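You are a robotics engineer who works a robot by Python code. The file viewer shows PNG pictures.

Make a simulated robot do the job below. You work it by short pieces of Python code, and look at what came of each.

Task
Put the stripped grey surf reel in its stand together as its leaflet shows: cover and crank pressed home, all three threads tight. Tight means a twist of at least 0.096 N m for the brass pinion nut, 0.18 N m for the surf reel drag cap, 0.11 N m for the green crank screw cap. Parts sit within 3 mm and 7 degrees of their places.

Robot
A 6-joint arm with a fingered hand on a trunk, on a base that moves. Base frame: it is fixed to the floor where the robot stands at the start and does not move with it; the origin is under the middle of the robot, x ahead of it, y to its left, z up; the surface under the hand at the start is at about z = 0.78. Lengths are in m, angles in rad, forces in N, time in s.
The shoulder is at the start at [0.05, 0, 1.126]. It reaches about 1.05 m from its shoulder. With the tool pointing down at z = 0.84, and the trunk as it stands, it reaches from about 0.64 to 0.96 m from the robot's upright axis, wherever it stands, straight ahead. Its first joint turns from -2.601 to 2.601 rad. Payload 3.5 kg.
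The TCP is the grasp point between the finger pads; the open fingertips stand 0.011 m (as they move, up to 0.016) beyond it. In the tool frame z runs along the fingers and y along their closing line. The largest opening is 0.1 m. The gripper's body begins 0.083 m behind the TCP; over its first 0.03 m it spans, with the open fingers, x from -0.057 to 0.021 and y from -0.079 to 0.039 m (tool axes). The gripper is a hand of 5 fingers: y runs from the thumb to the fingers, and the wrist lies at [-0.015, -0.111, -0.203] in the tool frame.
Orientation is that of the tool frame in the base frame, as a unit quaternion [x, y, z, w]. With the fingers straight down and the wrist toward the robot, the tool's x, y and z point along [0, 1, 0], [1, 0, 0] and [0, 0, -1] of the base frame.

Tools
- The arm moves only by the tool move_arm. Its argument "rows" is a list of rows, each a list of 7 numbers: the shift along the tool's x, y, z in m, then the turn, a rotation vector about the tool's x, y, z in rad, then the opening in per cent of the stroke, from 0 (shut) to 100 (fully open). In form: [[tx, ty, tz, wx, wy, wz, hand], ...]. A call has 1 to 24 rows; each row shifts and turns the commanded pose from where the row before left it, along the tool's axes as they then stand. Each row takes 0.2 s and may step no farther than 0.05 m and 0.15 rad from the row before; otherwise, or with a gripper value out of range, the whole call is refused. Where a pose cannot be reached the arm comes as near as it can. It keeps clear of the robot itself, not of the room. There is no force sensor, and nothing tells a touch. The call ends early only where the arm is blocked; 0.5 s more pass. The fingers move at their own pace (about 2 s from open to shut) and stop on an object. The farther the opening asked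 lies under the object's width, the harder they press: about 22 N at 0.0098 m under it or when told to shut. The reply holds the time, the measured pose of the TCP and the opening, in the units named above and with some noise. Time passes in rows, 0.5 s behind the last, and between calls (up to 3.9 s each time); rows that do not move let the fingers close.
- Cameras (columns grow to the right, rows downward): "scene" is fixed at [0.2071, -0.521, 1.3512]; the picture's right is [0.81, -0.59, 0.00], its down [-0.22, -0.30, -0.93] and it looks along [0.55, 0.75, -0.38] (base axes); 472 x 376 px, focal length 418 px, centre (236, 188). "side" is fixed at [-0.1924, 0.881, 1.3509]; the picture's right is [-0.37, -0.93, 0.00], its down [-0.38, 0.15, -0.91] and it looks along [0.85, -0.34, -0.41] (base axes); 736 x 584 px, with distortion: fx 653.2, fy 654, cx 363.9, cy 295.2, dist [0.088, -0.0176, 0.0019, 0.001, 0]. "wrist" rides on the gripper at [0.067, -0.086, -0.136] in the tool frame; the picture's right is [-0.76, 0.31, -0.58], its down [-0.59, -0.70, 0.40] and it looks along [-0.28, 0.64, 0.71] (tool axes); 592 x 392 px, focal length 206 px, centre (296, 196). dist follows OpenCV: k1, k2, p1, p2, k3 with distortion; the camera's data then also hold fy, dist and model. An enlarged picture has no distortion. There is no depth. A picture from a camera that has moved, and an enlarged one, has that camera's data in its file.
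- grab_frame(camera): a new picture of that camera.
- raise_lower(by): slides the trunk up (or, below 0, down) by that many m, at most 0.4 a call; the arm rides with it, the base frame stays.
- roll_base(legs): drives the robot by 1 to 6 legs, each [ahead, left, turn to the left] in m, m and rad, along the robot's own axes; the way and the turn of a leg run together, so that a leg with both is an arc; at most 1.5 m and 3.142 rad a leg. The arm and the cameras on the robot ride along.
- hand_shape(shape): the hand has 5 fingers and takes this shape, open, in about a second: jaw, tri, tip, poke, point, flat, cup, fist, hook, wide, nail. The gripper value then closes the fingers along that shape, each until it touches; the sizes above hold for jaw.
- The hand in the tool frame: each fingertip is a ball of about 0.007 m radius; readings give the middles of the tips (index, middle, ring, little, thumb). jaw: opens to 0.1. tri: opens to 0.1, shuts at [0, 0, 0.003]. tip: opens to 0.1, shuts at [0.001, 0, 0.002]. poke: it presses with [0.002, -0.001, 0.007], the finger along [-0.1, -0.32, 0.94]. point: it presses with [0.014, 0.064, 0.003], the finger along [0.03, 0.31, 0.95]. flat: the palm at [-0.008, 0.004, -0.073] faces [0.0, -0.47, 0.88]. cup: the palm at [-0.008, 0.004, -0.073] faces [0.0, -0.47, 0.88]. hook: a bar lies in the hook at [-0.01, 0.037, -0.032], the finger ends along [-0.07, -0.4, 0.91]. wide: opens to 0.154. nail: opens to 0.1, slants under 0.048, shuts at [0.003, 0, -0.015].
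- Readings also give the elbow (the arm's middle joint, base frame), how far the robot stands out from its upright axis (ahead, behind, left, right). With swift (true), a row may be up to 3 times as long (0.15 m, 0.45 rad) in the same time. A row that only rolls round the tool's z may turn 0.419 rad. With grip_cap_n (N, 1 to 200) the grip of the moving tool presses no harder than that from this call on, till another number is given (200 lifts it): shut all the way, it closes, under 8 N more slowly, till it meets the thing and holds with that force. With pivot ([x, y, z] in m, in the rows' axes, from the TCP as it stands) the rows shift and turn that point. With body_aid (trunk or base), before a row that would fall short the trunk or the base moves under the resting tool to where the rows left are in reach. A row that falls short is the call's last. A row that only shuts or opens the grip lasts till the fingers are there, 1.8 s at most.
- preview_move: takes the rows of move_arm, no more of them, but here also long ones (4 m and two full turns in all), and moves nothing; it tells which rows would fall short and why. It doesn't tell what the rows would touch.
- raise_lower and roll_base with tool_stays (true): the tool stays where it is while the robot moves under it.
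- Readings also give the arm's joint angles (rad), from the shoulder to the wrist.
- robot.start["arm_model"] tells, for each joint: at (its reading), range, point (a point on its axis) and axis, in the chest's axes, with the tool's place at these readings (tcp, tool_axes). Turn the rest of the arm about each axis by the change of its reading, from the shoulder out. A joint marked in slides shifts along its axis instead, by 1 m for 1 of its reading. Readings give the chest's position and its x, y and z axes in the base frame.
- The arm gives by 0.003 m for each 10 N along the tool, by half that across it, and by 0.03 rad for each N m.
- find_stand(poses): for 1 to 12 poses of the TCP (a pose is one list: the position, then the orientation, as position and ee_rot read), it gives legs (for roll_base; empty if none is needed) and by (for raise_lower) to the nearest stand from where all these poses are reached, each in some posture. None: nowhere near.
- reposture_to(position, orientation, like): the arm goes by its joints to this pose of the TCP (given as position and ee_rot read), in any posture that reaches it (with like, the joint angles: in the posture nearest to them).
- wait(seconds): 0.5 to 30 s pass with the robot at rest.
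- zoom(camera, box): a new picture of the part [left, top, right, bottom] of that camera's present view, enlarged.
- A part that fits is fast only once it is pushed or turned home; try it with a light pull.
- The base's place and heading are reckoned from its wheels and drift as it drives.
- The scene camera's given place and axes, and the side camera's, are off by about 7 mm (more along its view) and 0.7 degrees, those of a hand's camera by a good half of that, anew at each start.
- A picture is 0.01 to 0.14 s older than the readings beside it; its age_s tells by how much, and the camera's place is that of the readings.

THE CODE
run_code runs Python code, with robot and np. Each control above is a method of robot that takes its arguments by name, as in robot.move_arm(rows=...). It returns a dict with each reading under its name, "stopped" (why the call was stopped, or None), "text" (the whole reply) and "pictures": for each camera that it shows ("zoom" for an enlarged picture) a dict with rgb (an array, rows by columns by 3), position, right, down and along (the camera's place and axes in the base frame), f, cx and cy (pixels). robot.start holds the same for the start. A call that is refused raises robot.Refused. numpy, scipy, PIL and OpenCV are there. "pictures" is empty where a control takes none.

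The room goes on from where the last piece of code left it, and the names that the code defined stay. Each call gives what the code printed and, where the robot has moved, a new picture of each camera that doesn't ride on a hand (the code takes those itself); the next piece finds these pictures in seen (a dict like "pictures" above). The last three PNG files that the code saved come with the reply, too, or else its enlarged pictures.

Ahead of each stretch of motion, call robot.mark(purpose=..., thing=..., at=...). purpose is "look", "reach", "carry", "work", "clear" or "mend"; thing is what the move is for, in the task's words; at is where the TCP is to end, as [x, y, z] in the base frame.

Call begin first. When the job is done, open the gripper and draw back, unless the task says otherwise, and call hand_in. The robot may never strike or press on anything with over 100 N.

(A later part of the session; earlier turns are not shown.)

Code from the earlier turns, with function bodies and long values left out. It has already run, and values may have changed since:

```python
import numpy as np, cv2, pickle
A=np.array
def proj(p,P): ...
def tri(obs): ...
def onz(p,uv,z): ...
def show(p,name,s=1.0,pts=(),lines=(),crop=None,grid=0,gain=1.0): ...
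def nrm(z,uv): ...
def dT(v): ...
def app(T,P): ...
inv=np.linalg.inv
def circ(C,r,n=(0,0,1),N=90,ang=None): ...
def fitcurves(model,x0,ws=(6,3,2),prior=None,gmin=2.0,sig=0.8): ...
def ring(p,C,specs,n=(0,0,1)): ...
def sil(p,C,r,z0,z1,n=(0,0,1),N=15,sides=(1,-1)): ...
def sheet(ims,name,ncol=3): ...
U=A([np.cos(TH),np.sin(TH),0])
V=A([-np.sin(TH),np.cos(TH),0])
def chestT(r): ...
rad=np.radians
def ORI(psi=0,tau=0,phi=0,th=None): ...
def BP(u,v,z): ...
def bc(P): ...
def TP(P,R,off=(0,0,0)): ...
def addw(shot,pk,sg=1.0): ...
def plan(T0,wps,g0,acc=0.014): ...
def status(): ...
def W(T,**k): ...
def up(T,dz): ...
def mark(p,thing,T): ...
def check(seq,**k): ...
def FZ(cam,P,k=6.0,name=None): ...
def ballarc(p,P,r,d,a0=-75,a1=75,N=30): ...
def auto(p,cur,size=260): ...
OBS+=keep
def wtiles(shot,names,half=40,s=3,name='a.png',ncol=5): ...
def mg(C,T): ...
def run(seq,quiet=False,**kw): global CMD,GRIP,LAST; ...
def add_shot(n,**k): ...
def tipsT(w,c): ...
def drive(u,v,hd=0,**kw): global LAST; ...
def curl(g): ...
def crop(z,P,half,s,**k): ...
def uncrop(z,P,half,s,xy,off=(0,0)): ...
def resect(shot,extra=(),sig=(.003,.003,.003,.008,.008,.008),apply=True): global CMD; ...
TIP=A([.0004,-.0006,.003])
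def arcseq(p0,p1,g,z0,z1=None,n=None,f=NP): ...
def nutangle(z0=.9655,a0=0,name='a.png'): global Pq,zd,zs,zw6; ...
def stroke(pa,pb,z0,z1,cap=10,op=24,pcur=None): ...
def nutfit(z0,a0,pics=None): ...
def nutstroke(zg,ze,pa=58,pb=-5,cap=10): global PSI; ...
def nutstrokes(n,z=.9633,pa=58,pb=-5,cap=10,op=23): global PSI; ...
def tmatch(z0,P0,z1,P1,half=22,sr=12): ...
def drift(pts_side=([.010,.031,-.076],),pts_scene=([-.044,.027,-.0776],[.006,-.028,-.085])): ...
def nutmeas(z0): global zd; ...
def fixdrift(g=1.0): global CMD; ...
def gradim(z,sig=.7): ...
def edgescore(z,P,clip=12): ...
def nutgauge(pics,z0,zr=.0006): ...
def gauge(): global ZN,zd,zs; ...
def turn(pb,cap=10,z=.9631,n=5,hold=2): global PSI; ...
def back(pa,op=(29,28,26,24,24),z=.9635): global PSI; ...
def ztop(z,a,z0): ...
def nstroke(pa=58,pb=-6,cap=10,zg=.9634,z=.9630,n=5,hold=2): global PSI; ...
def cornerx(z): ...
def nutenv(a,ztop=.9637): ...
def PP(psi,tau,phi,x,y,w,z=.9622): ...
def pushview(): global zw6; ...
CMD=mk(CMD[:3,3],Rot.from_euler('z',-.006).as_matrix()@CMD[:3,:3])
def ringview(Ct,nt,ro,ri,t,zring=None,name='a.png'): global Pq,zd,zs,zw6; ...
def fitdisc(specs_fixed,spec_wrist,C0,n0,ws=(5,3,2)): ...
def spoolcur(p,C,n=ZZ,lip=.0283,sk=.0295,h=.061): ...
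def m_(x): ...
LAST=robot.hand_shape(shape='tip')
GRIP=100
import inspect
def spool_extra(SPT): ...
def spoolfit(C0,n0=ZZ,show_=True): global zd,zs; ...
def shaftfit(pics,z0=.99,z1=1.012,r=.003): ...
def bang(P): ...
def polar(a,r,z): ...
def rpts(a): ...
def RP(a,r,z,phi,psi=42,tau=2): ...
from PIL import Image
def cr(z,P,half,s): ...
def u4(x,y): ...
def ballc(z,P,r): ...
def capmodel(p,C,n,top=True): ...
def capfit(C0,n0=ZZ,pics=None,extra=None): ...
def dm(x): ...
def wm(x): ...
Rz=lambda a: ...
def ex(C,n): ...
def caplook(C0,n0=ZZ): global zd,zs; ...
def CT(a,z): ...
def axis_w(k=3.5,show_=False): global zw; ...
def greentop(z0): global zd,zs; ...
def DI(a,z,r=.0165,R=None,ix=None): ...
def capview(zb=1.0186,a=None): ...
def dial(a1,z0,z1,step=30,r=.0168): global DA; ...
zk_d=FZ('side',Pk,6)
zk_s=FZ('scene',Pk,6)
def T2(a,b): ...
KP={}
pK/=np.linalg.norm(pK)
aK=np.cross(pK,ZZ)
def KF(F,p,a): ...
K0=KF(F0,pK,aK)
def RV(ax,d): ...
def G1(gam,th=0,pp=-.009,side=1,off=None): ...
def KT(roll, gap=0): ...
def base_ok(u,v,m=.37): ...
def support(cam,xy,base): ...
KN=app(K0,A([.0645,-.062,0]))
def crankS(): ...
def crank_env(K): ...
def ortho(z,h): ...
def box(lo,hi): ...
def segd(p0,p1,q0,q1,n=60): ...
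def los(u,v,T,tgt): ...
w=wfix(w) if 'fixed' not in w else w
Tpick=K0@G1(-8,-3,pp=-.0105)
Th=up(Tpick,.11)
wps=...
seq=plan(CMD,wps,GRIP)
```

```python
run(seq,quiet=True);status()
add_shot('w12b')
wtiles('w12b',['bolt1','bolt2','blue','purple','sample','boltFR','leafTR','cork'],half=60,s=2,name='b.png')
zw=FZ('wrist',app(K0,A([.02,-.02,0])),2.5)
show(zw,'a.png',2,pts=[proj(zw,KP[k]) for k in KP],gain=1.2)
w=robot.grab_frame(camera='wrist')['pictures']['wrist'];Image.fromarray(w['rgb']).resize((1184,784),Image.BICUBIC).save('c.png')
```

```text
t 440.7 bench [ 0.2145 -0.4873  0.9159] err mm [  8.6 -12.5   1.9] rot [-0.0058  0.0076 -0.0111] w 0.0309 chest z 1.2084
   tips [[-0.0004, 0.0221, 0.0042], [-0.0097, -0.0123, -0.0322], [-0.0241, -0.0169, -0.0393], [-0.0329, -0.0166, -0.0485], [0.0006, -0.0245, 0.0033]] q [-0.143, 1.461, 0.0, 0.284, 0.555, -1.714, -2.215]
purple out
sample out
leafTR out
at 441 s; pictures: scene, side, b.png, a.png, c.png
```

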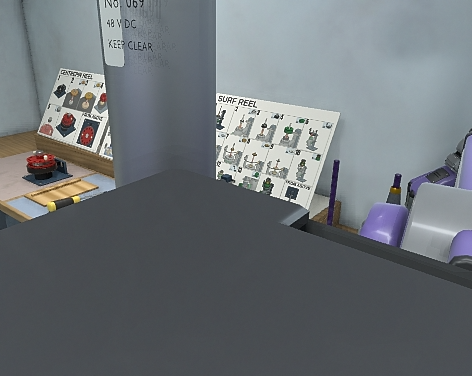

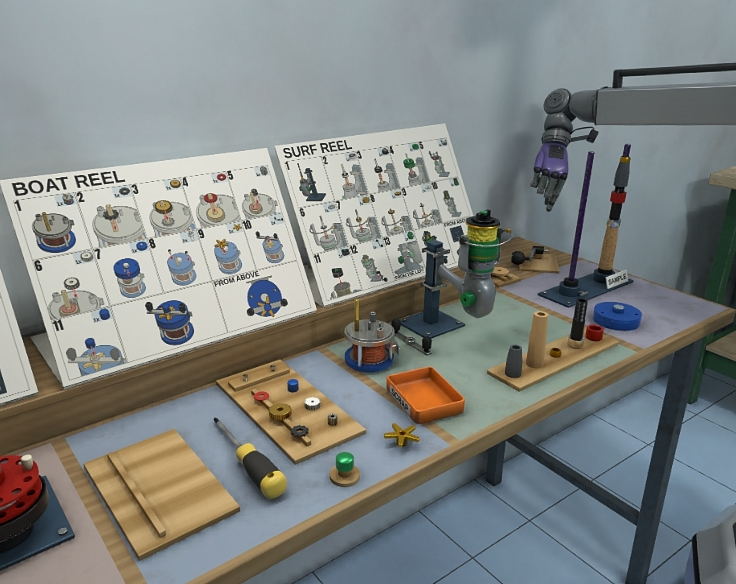

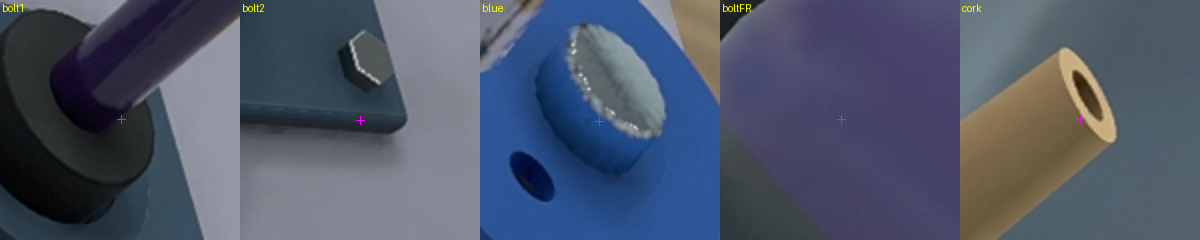

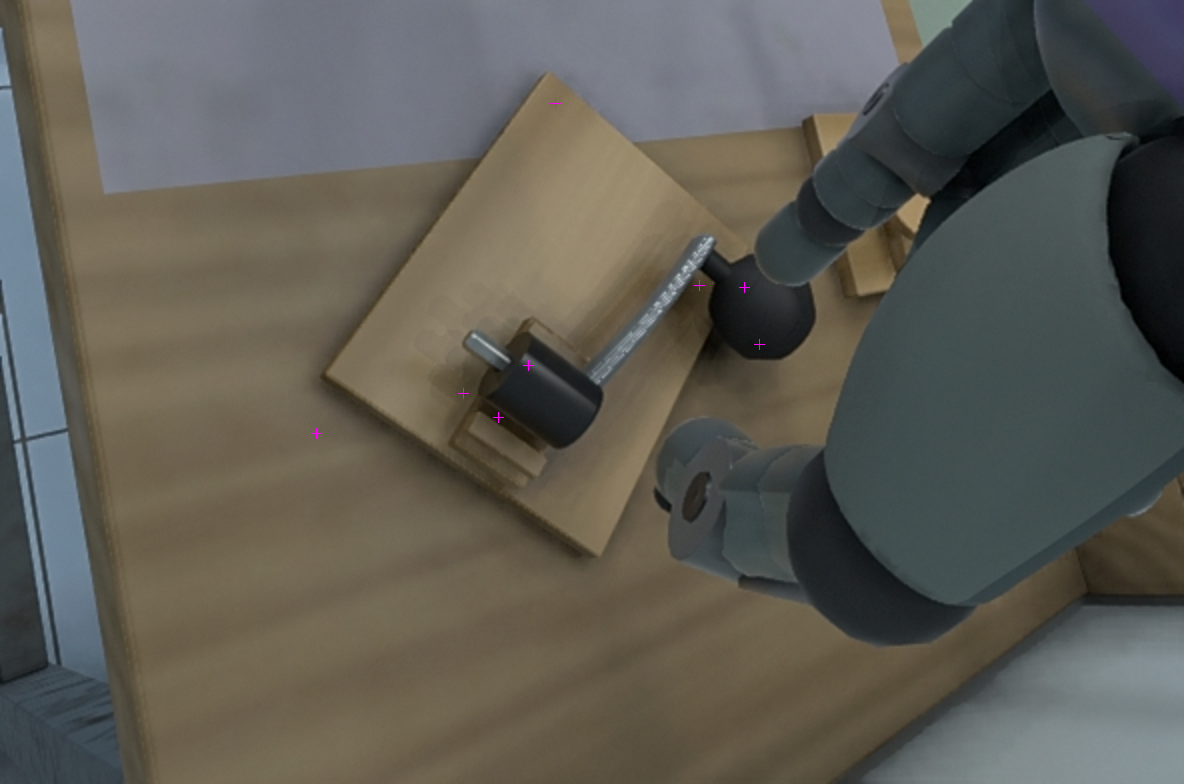

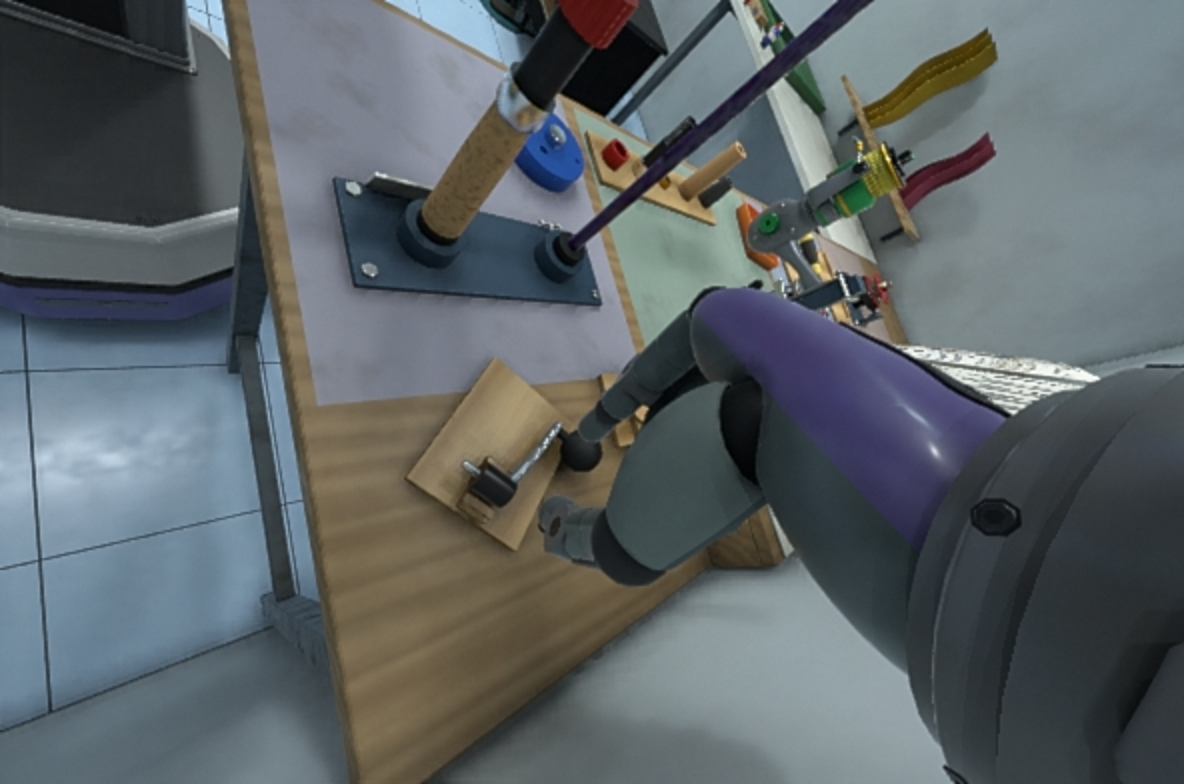

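```python
addw('w12b',{'bolt2':(370,57),'blue':(617,80),'cork':(1087,95)})
f_=zw['f']
ex=[(KP[k],nrm(zw,(x/2,y/2)),s/f_) for k,x,y,s in (('pintip',468,340,1.2),('knob',763,306,1.5),('boardFR_top',325,375,1.2),('blockFL_top',529,319,1.5),('bladeend',709,238,2))]
T=resect('w12b',extra=ex,sig=(.015,.015,.002,.005,.005,.012))
zw=FZ('wrist',app(K0,A([.02,-.02,0])),3.5)
show(zw,'a.png',2,pts=[proj(zw,KP[k]) for k in KP],gain=1.2)
zd=FZ('side',app(CMD,TIP),6)
tp=LAST['fingertips']
crop(zd,app(CMD,TIP),90,5,lines=[ballc(zd,app(CMD,A(tp[0])),.007),ballc(zd,app(CMD,A(tp[4])),.0075)]).save('b.png')
```

```text
offset u,v,z mm [13.05 -4.02 -0.3 ] rot [-0.001   0.0041 -0.0103] res [-0.2  2.4  0.  -0.8 -0.  -0.2  0.5 -0.7 -0.7 -0.6  0.  -0.1  1.3 -0.7 -1.8  1.7 -0.5 -0.8  0.9 -0.2  0.8 -0.9]
at 441 s; pictures: a.png, b.png
```

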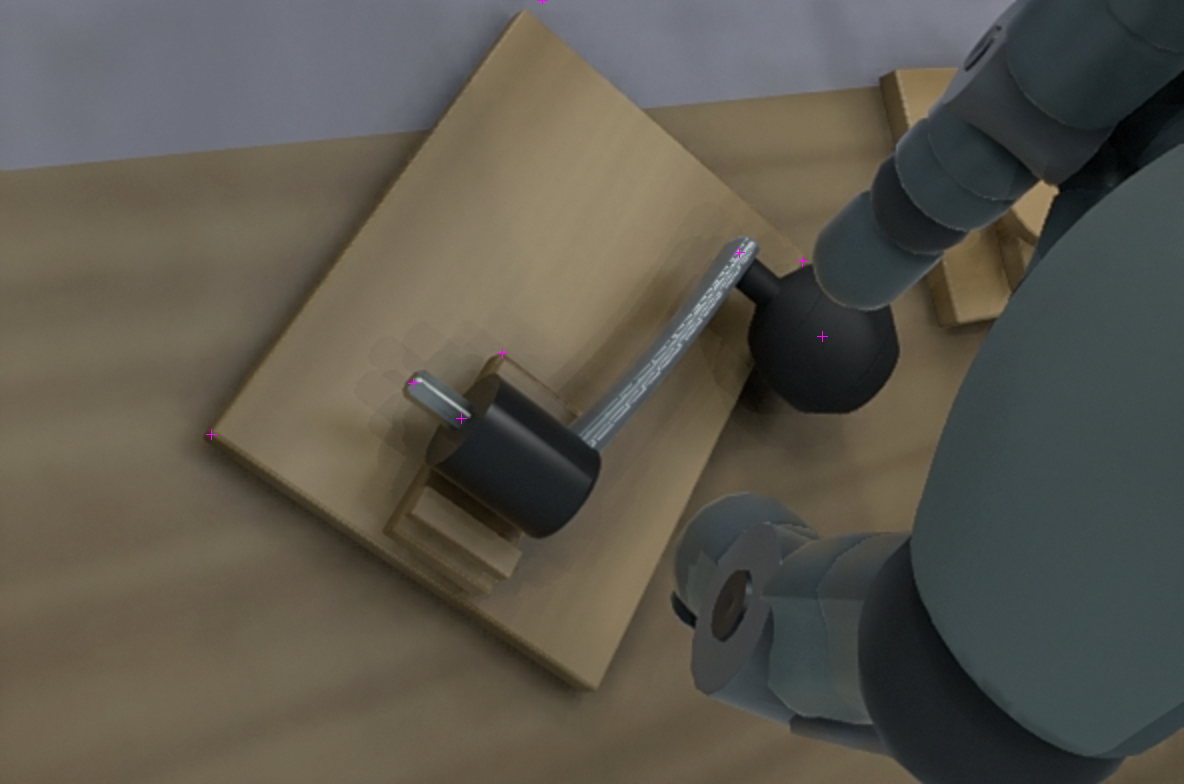

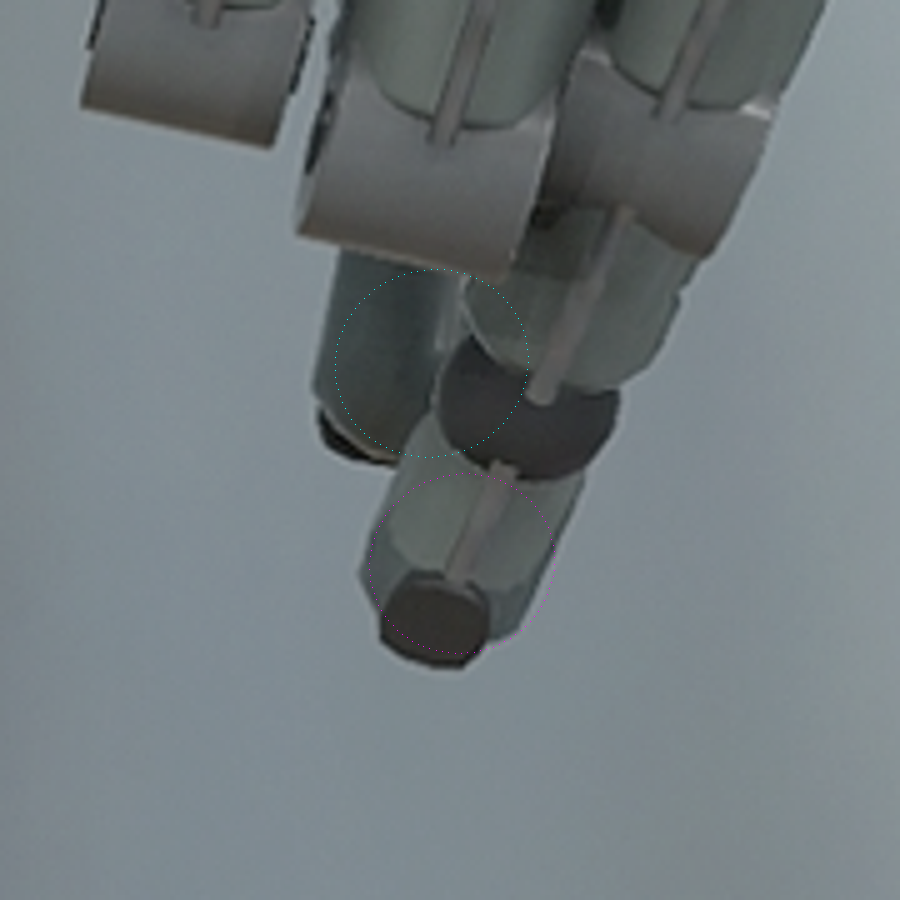

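```python
iK=inv(K0)
def TW(a,b):
    P,e=tri([(zw,(a[0]/2,a[1]/2)),(zk_s,(b[0]/2.6,b[1]/2.6))]);return (app(iK,P)*1000).round(1),np.round(e[0]*1000,2)
print('rail outer front top',TW((410,510),(968,600)))
print('block FR top',TW((386,529),(979,628)))
print('block FL top',TW((502,355),(728,636)))
print('board FR',TW((210,433),(1095,793)))
BC={k:onz(zw,(x/2,y/2),.7847) for k,(x,y) in dict(FL=(525,10),FR=(210,433),BR=(596,686),BL=(800,258)).items()}
for k,P in BC.items(): print(k,bc(P).round(4),(app(iK,P)*1000).round(1))
for xy in ((410,510),(432,486),(523,552),(503,578)): print((app(iK,onz(zw,(xy[0]/2,xy[1]/2),.7935))*1000).round(1))
def hubcur(z,K,r=.0104,L=.024,face=True):
    C=K[:3,3];n=K[:3,1]
    o=sil(z,C,r,-L+.007,-.002,n)
    return o
def m(x):
    K=K0@dT(A([x[0],x[1],x[2],0,0,x[3]]));o=[]
    for z in (zw,zk_d,zk_s):
        o+=sil(z,K[:3,3],x[4],-.017,-.002,K[:3,1])
    return o
x,e=fitcurves(m,[0,0,0,0,.0104],ws=(5,3,2),prior=[.002,.0001,.002,.05,.002]);print(x,e)
ls=[proj(zw,circ(app(K0,A([0,d,0])),x[4],K0[:3,1])) for d in (0,-.024)]+[ballc(zw,KN,.0165)]
show(zw,'a.png',2,lines=ls,gain=1.3)
```

```text
rail outer front top (array([-16.7,  -2.8,  -5.4]), np.float64(0.11))
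block FR top (array([-19.8,  -2.9, -10.9]), np.float64(0.43))
block FL top (array([ 19.7,  -4.2, -11.3]), np.float64(0.0))
board FR (array([-21.6,  31.5, -16.6]), np.float64(0.08))
FL [ 0.1295 -0.4206  0.7847] [ 89.   31.1 -16.3]
FR [ 0.2036 -0.5029  0.7847] [-21.8  31.6 -16.3]
BR [ 0.2689 -0.4421  0.7847] [-20.8 -57.6 -16.3]
BL [ 0.1953 -0.362   0.7847] [ 88.  -57.1 -16.3]
[-16.1  -3.4  -7.5]
[-10.4  -4.6  -7.5]
[-10.7 -26.6  -7.5]
[-16.7 -25.6  -7.5]
[ 0.0001 -0.     -0.0001 -0.0087  0.0098] 0.2507563859938553
at 441 s; pictures: a.png
```

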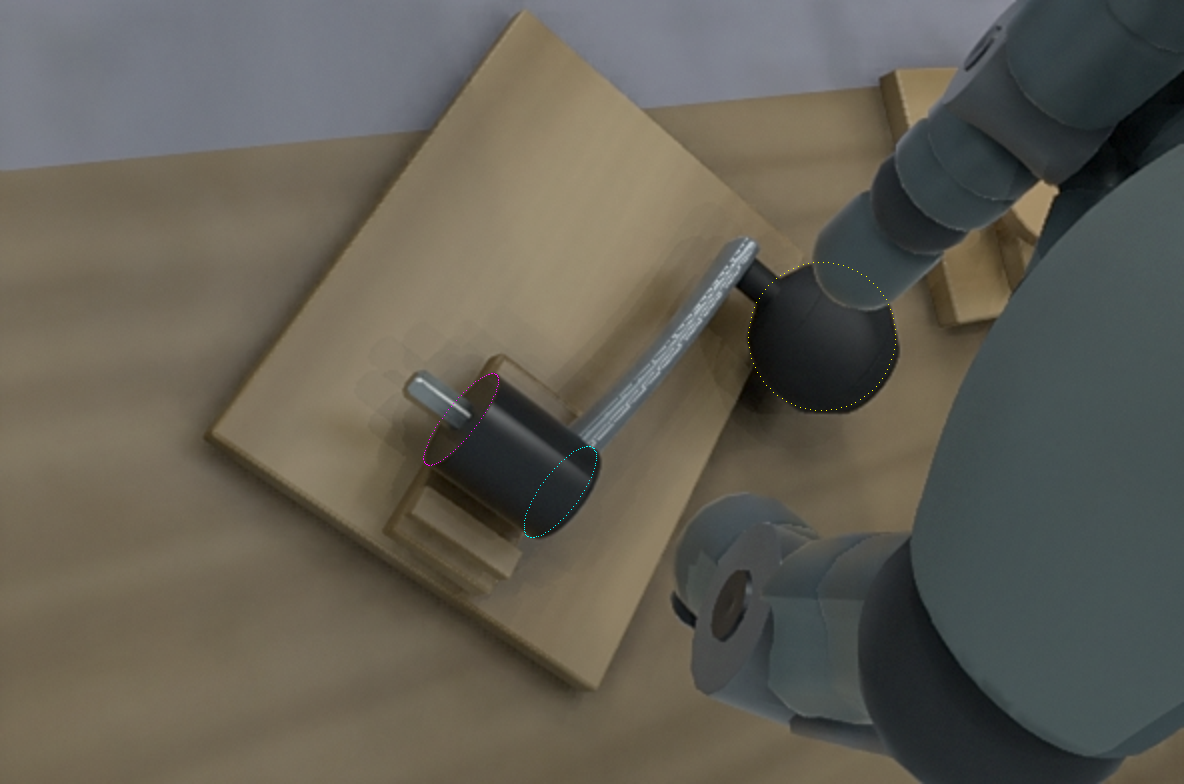

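```python
Tpick=up(K0@G1(-8,-2,pp=-.009),.0016)
seq=plan(CMD,[W(up(Tpick,.022),g=28)],GRIP)
check(seq,top=4);check([(Tpick,28)],top=4,skip=('crank','table'),tips=tipsT(.028,curl(28)))
run(seq,quiet=True);status()
def crankcur(z,K,parts=('hub','face','knob')):
    o=[];C=K[:3,3];n=K[:3,1]
    if 'hub' in parts: o+=sil(z,C,.0098,-.016,-.002,n)
    if 'knob' in parts: o+=ballarc(z,app(K,A([.0645,-.062,0])),.0165) if False else []
    return o
def klines(z,K):
    return [proj(z,circ(app(K,A([0,d,0])),r,K[:3,1])) for d,r in ((0,.0098),(-.025,.0098),(.011,.0025))]+[ballc(z,app(K,A([.0645,-.062,0])),.0165)]
zw=FZ('wrist',app(K0,A([.005,-.01,0])),4.5);show(zw,'a.png',2,lines=klines(zw,K0),gain=1.3)
zd=FZ('side',app(K0,A([.0,-.01,0.012])),6);tp=LAST['fingertips']
crop(zd,app(K0,A([.0,-.01,0.012])),100,4.5,lines=klines(zd,K0)+[ballc(zd,app(CMD,A(tp[0])),.007)]).save('b.png')
```

```text
5 rows; margin 0.11 dq max [0.01 0.04 0.   0.   0.01 0.03 0.01] end q [-0.17  1.35  0.    0.31  0.57 -1.61 -2.26]
  clear [('index', 'crank', 12.9, 4), ('thumb', 'crank', 15.0, 4), ('index', 'table', 35.4, 4), ('thumb', 'table', 37.3, 4)]
1 rows; margin 0.09 dq max  end q [-0.17  1.32  0.    0.31  0.57 -1.59 -2.27]
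  clear [('arm', 'sample', 50.6, 0), ('wrist', 'wall', 54.4, 0), ('arm', 'wall', 56.4, 0), ('ring', 'cradle', 95.3, 0)]
t 442.1 bench [ 0.2117 -0.4683  0.8294] err mm [ -4.  -10.8   1.8] rot [-0.0033  0.0018 -0.0207] w 0.0287 chest z 1.2084
   tips [[0.0006, 0.0208, 0.0043], [-0.0097, -0.0123, -0.0322], [-0.0241, -0.0169, -0.0393], [-0.0329, -0.0166, -0.0485], [0.0009, -0.0232, 0.003]] q [-0.162, 1.347, 0.0, 0.297, 0.572, -1.606, -2.25]
at 442 s; pictures: scene, side, a.png, b.png
```

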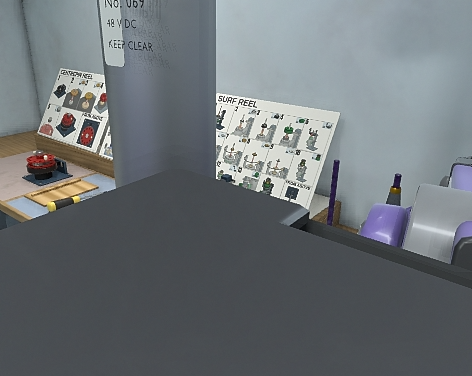

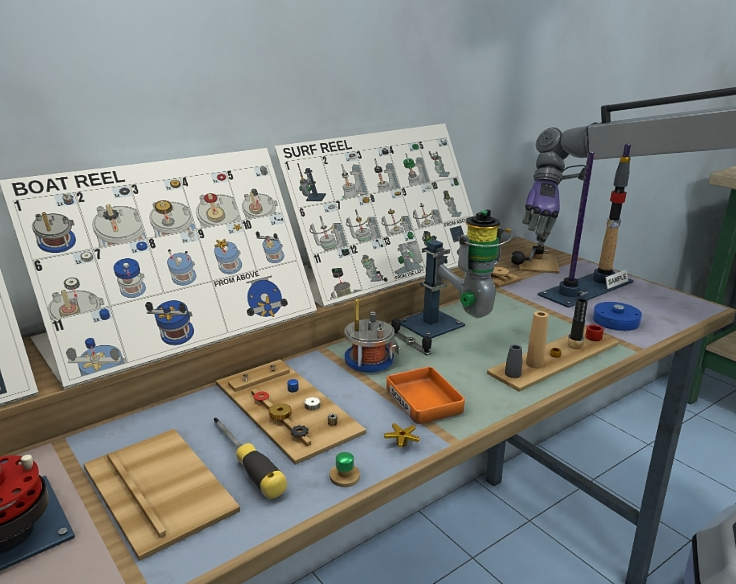

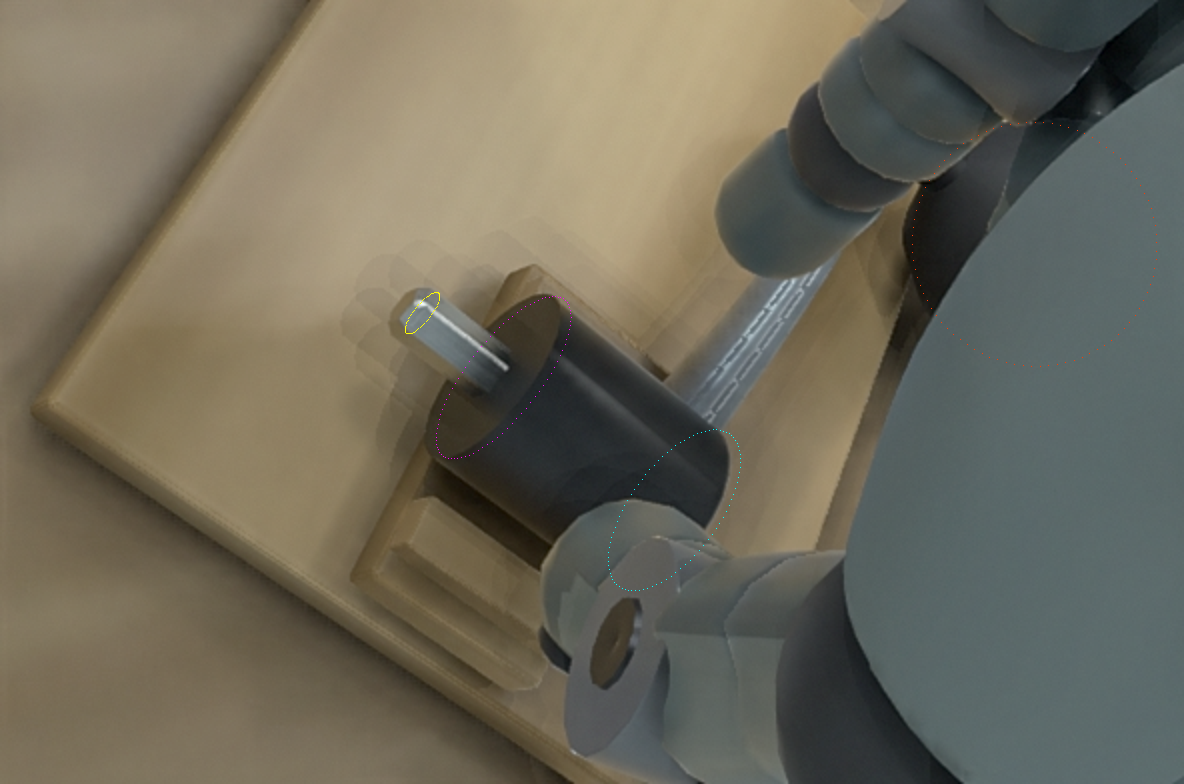

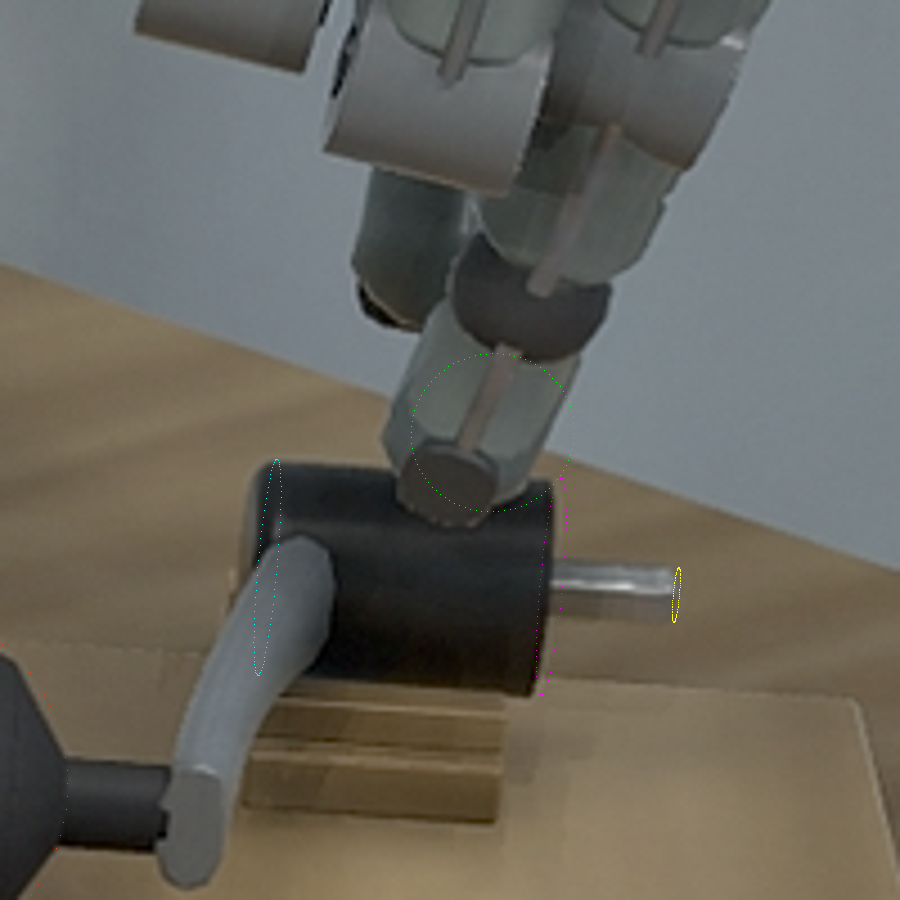

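```python
CMD[:3,3]-=.0012*pK   # the hand really stands 1.2 mm further back
run([(up(Tpick,d),28) for d in (.014,.006,.002,0)],quiet=True);status()
def pickview(K,k=4.5):
    global zw,zd
    zw=FZ('wrist',app(K,A([.005,-.01,0])),k);show(zw,'a.png',2,lines=klines(zw,K),gain=1.3)
    Pv=app(K,A([.0,-.012,0.006]));zd=FZ('side',Pv,6);tp=LAST['fingertips']
    crop(zd,Pv,100,4.5,lines=klines(zd,K)).save('b.png')
pickview(K0)
```

```text
t 443.1 bench [ 0.209  -0.4686  0.8068] err mm [ -6.5 -11.8   1.2] rot [-0.0033  0.0018 -0.0207] w 0.0287 chest z 1.2084
   tips [[0.0006, 0.0208, 0.0043], [-0.0097, -0.0123, -0.0322], [-0.0241, -0.0169, -0.0393], [-0.0329, -0.0166, -0.0485], [0.0009, -0.0232, 0.003]] q [-0.161, 1.321, 0.0, 0.3, 0.571, -1.583, -2.267]
at 443 s; pictures: scene, side, a.png, b.png
```

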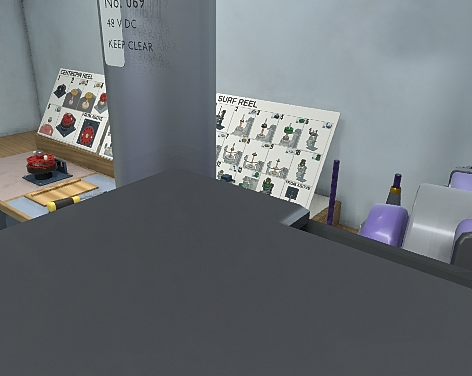

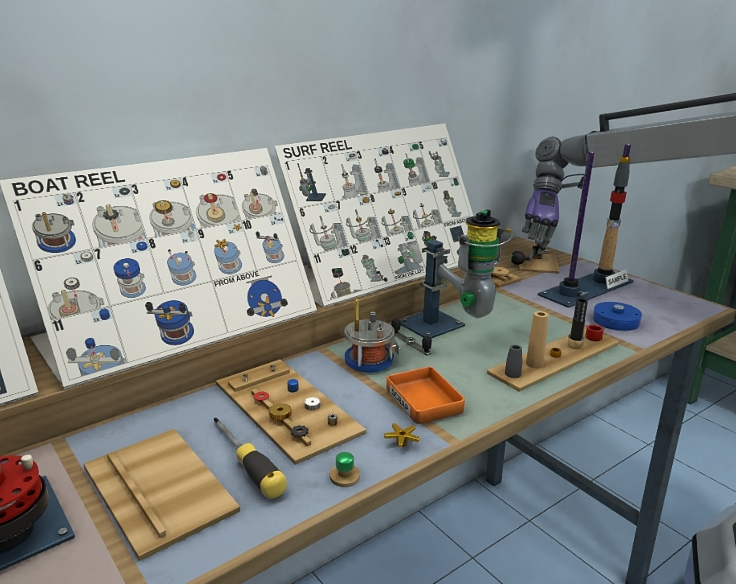

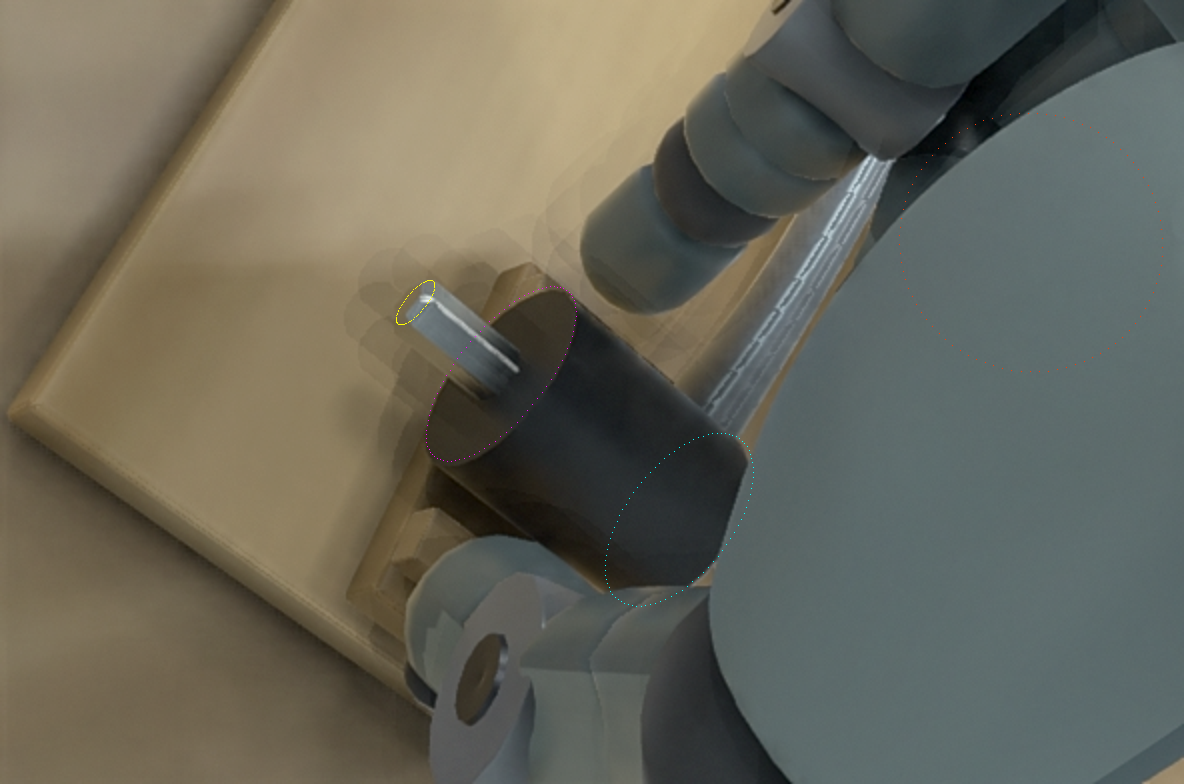

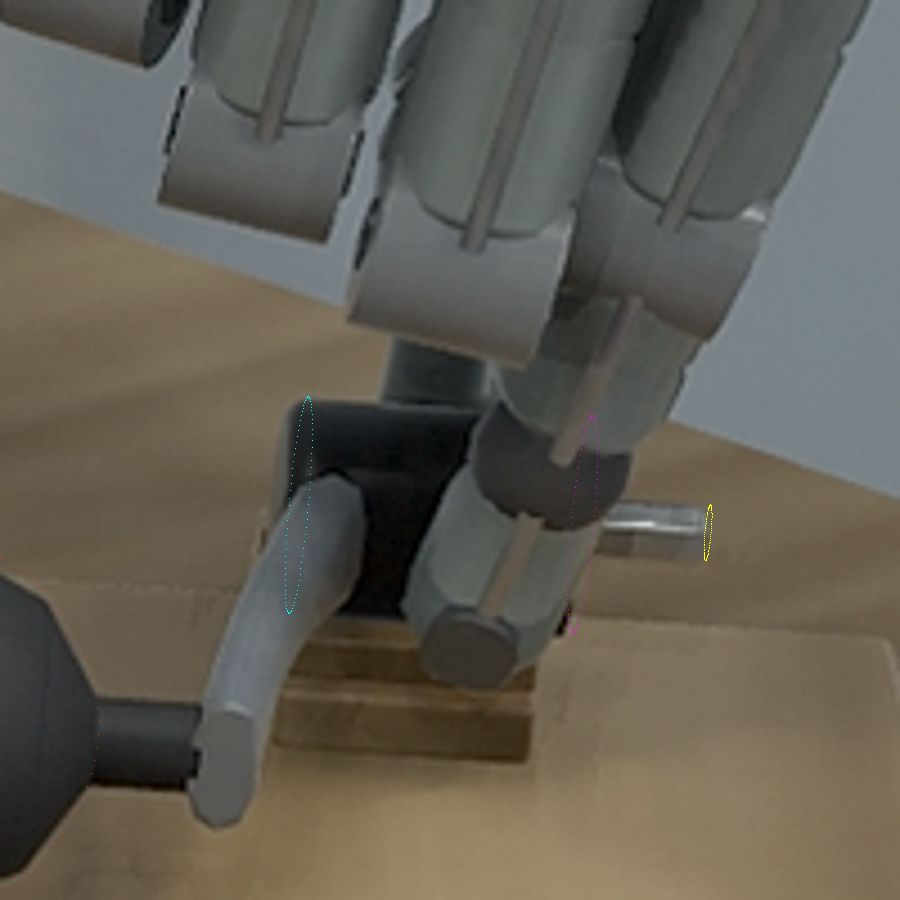

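```python
run([(CMD,0),(CMD,0),(CMD,0),(CMD,0)],quiet=True,grip_cap_n=14);status()
pickview(K0)
```

```text
t 445.1 bench [ 0.2092 -0.4689  0.8071] err mm [ -6.2 -12.    1.5] rot [-0.0049  0.001  -0.0235] w 0.0174 chest z 1.2084
   tips [[-0.0001, 0.0163, 0.0028], [-0.0093, -0.015, -0.0414], [-0.0231, -0.0184, -0.0491], [-0.031, -0.0177, -0.0575], [0.0005, -0.0131, 0.0032]] q [-0.161, 1.321, 0.0, 0.3, 0.571, -1.583, -2.265]
at 445 s; pictures: scene, side, a.png, b.png
```

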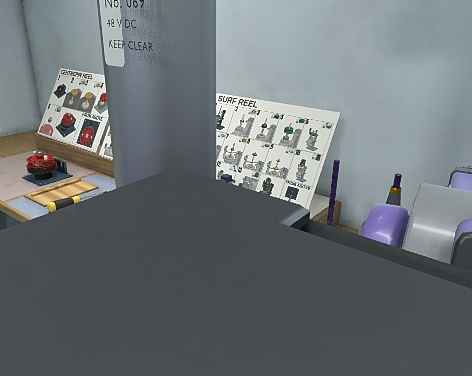

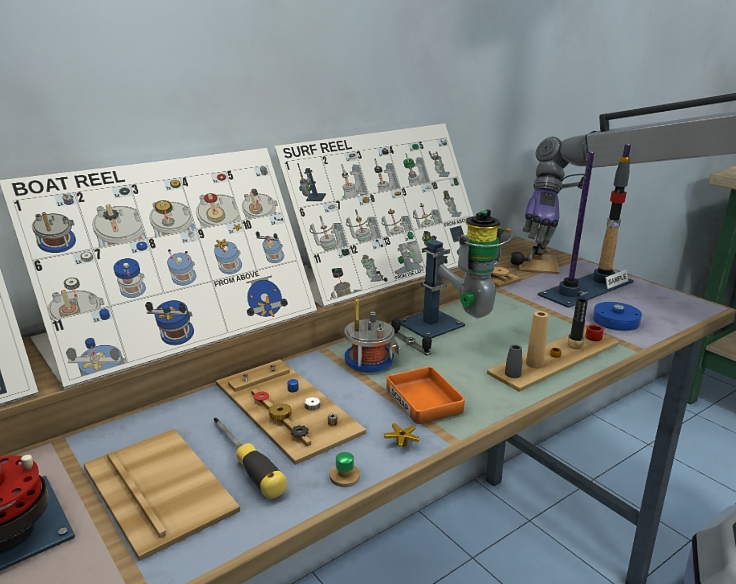

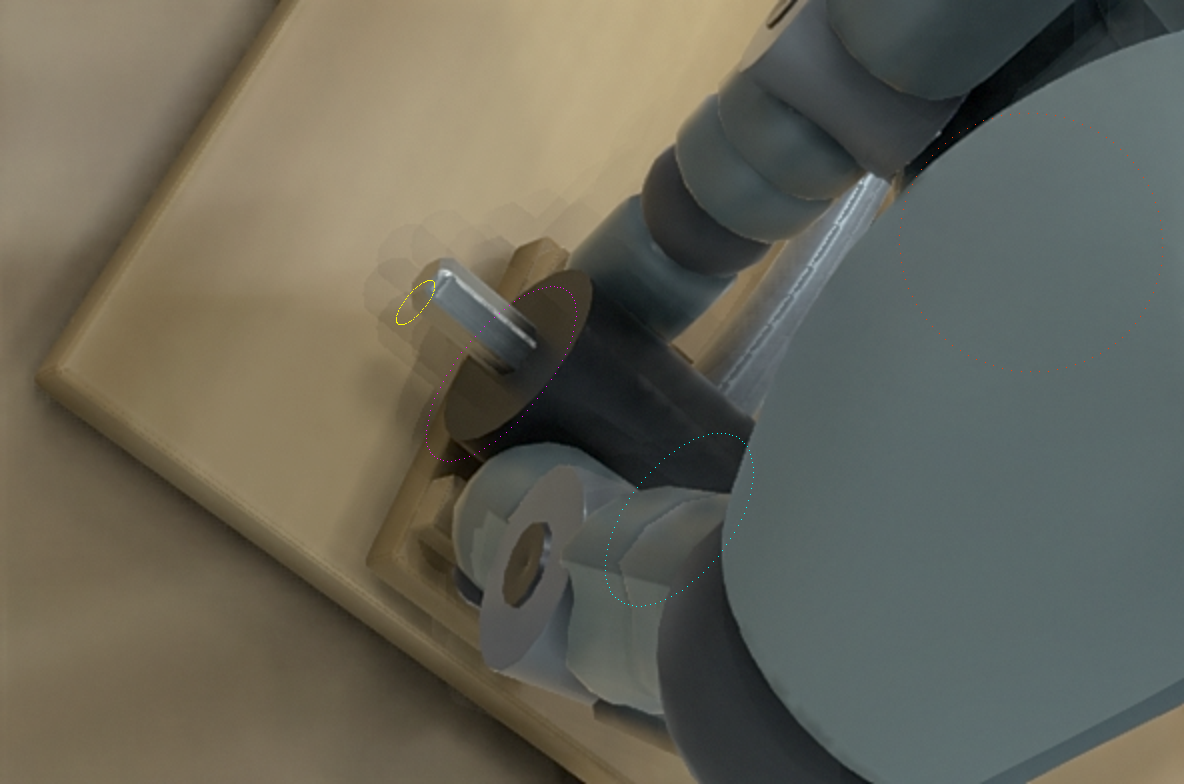

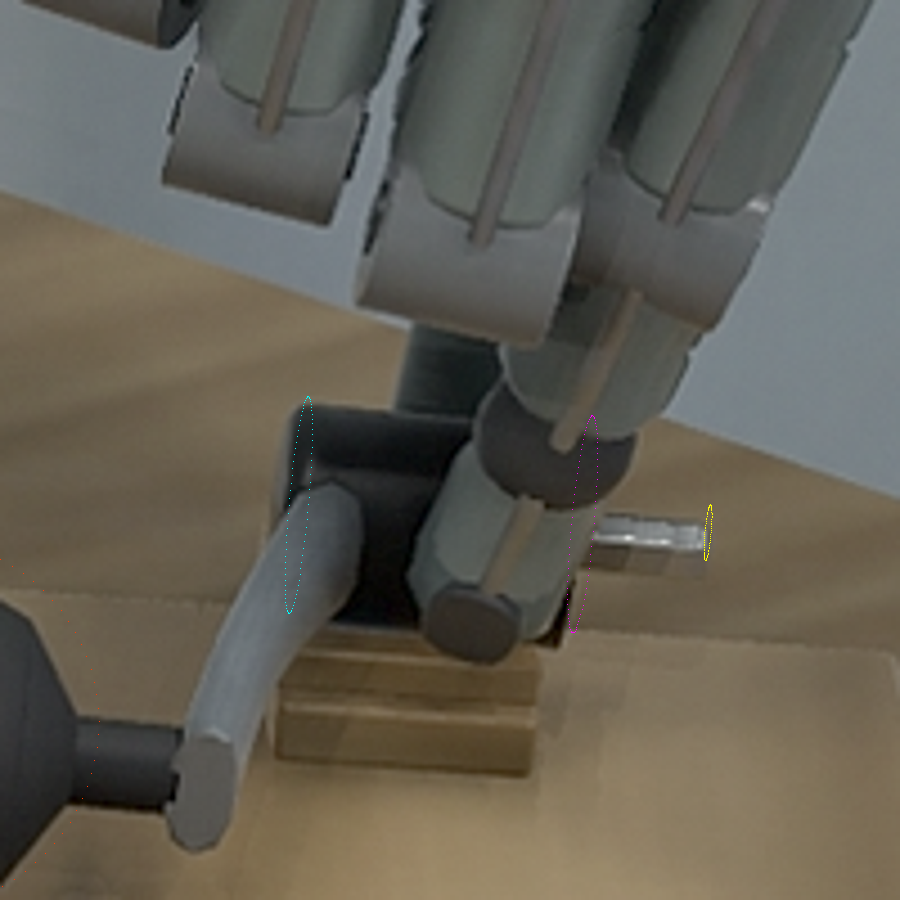

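```python
K1=K0.copy();K1[:3,3]+=.0025*aK
KH=inv(CMD)@K1     # crank in the tool frame
mark('carry','crank',BP(.16,-.445,.796))
run([(up(CMD,d),0) for d in (.002,.006,.012)],quiet=True);status()
pickview(CMD@KH)
zd=FZ('side',app(CMD@KH,A([.03,-.03,0])),6);crop(zd,app(CMD@KH,A([.03,-.03,0])),160,3,lines=klines(zd,CMD@KH)).save('b.png')
```

```text
t 446.2 bench [ 0.2108 -0.4688  0.8195] err mm [ -4.7 -11.5   1.9] rot [-0.005   0.0009 -0.0208] w 0.0175 chest z 1.2084
   tips [[-0.0001, 0.0163, 0.0028], [-0.0077, -0.0152, -0.0492], [-0.023, -0.0196, -0.0546], [-0.0319, -0.0165, -0.0624], [0.0, -0.0122, 0.0027]] q [-0.162, 1.335, 0.0, 0.298, 0.571, -1.595, -2.257]
at 446 s; pictures: scene, side, a.png, b.png
```

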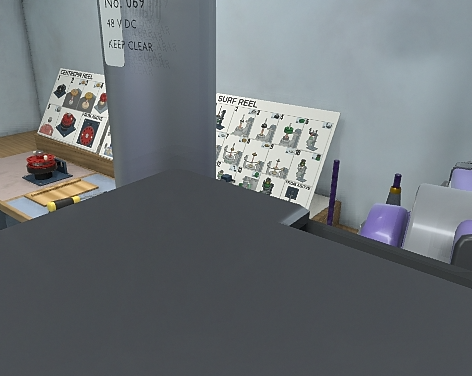

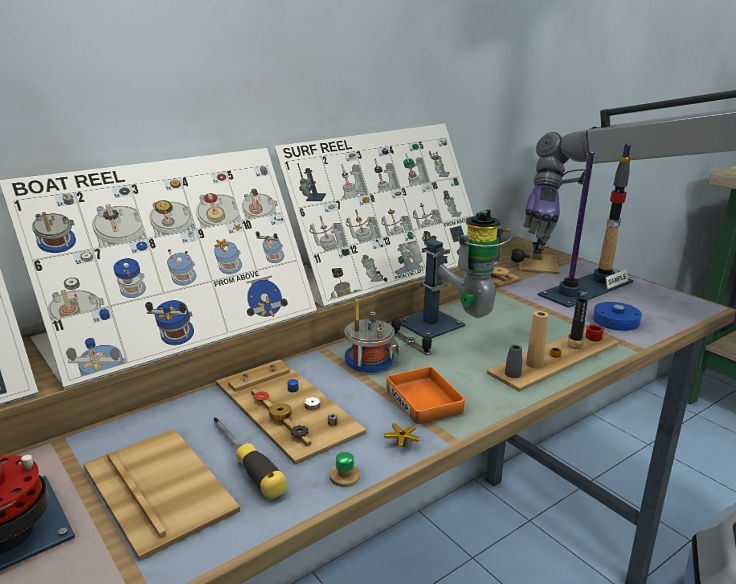

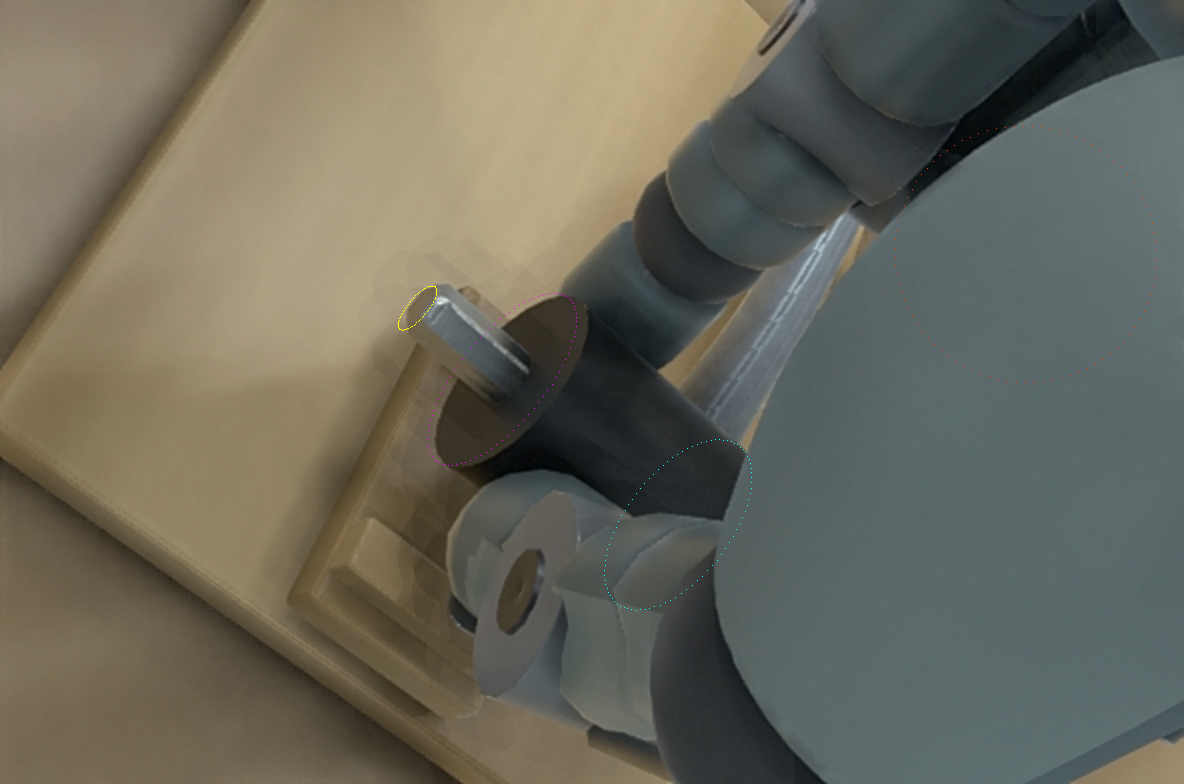

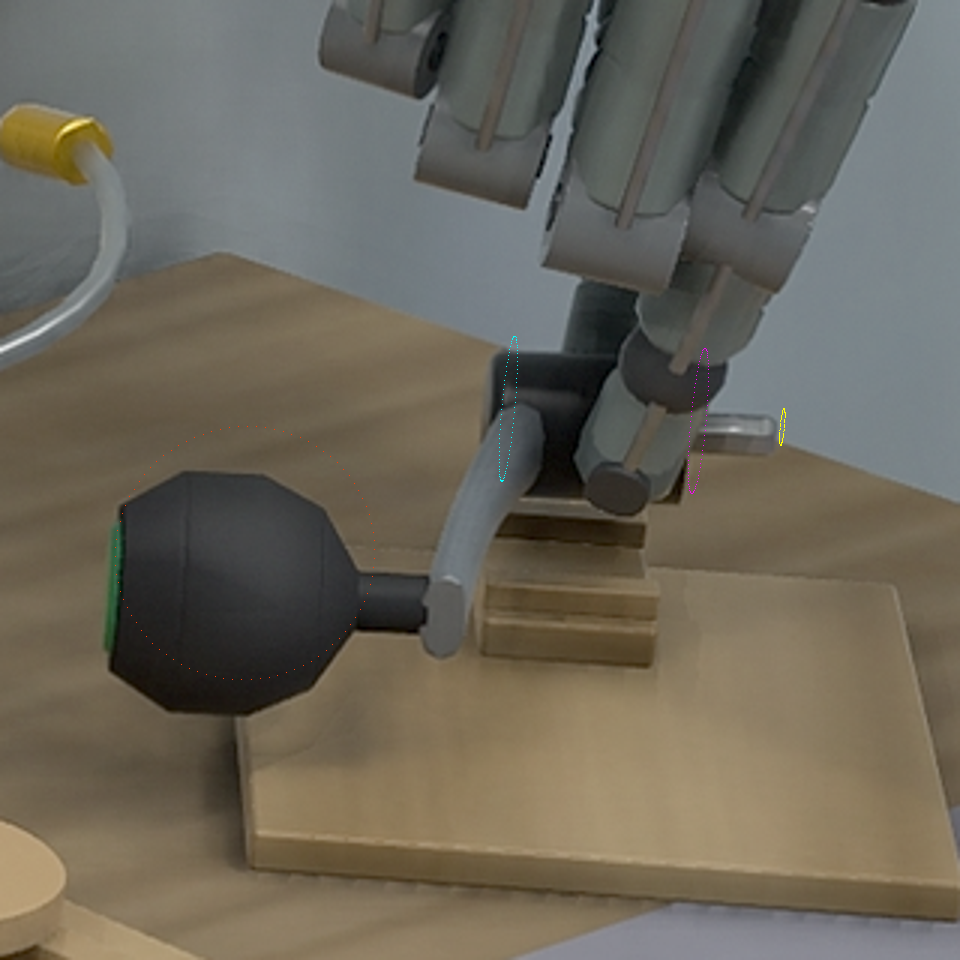

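```python
Pv=app(CMD@KH,A([.03,-.03,0]))
for k,xy in dict(FR=(895,586),BL=(252,836)).items():
    P=onz(zd,uncrop(zd,Pv,160,3,xy,(0,0)),.7847);print(k,bc(P).round(4),((app(inv(K0),P)-app(inv(K0),BC[k]))*1000).round(1))
print('FR wrist',(app(inv(K0),onz(zw,(-8/2,432/2),.7847))*1000).round(1), 'edge',[(app(inv(K0),onz(zw,(x/2,y/2),.7847))*1000).round(1) for x,y in ((258,0),(0,388),(460,778))])
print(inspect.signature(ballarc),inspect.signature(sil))
def kfit(K0_,pics,prior=(.002,.002,.002,.06,.06,.06),out='a.png',ws=(8,4,2)):
    """pics: list of (picture, parts)"""
    def m(x):
        K=K0_@dT(A(x));o=[];C=K[:3,3];n=K[:3,1]
        for z,parts in pics:
            if 'hub' in parts: o+=sil(z,C,.0098,-.007,-.001,n)
            if 'hubback' in parts: o+=sil(z,C,.0098,-.022,-.014,n)
            if 'hublong' in parts: o+=sil(z,C,.0098,-.02,-.001,n)
            if 'face' in parts: o+=ring(z,C,[(.0098,0,'all')],n)
            if 'pin' in parts: o+=sil(z,C,.0026,.003,.0105,n)
            if 'stem' in parts: o+=sil(z,app(K,A([.0645,0,0])),.0039,-.045,-.039,n)
            if 'knob' in parts:
                P=app(K,A([.0645,-.062,0]));d=z['position']-P;o+=ring(z,P,[(.0165,0,'all')],d/np.linalg.norm(d))
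        return o
    x,e=fitcurves(m,np.zeros(6),ws=ws,prior=list(prior));cur=m(x)
    if out: sheet([auto(z,[c for c in cur if c[0] is z],600) for z,_ in pics],out,3)
    print('fit',(x[:3]*1000).round(2),np.degrees(x[3:]).round(2),e)
    return K0_@dT(A(x))
Kg=CMD@KH@dT(A([0,-.001,-.001,rad(1),rad(2.5),0]))
zw=FZ('wrist',app(Kg,A([.005,-.01,0])),4.5);zd=FZ('side',Pv,6)
Kn=kfit(Kg,[(zw,('face','pin')),(zd,('knob','pin','stem'))])
print('a tilt',np.degrees(np.arcsin(Kn[2,0])),'p tilt',np.degrees(np.arcsin(Kn[2,1])))
```

```text
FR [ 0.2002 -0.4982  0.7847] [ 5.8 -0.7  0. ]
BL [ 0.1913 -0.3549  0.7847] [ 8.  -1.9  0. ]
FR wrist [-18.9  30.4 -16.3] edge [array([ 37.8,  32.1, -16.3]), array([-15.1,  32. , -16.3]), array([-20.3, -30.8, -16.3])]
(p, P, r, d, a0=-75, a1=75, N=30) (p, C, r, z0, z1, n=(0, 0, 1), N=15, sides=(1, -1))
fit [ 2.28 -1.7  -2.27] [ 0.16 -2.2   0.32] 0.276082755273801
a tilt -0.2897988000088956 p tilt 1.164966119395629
at 446 s; pictures: a.png
```

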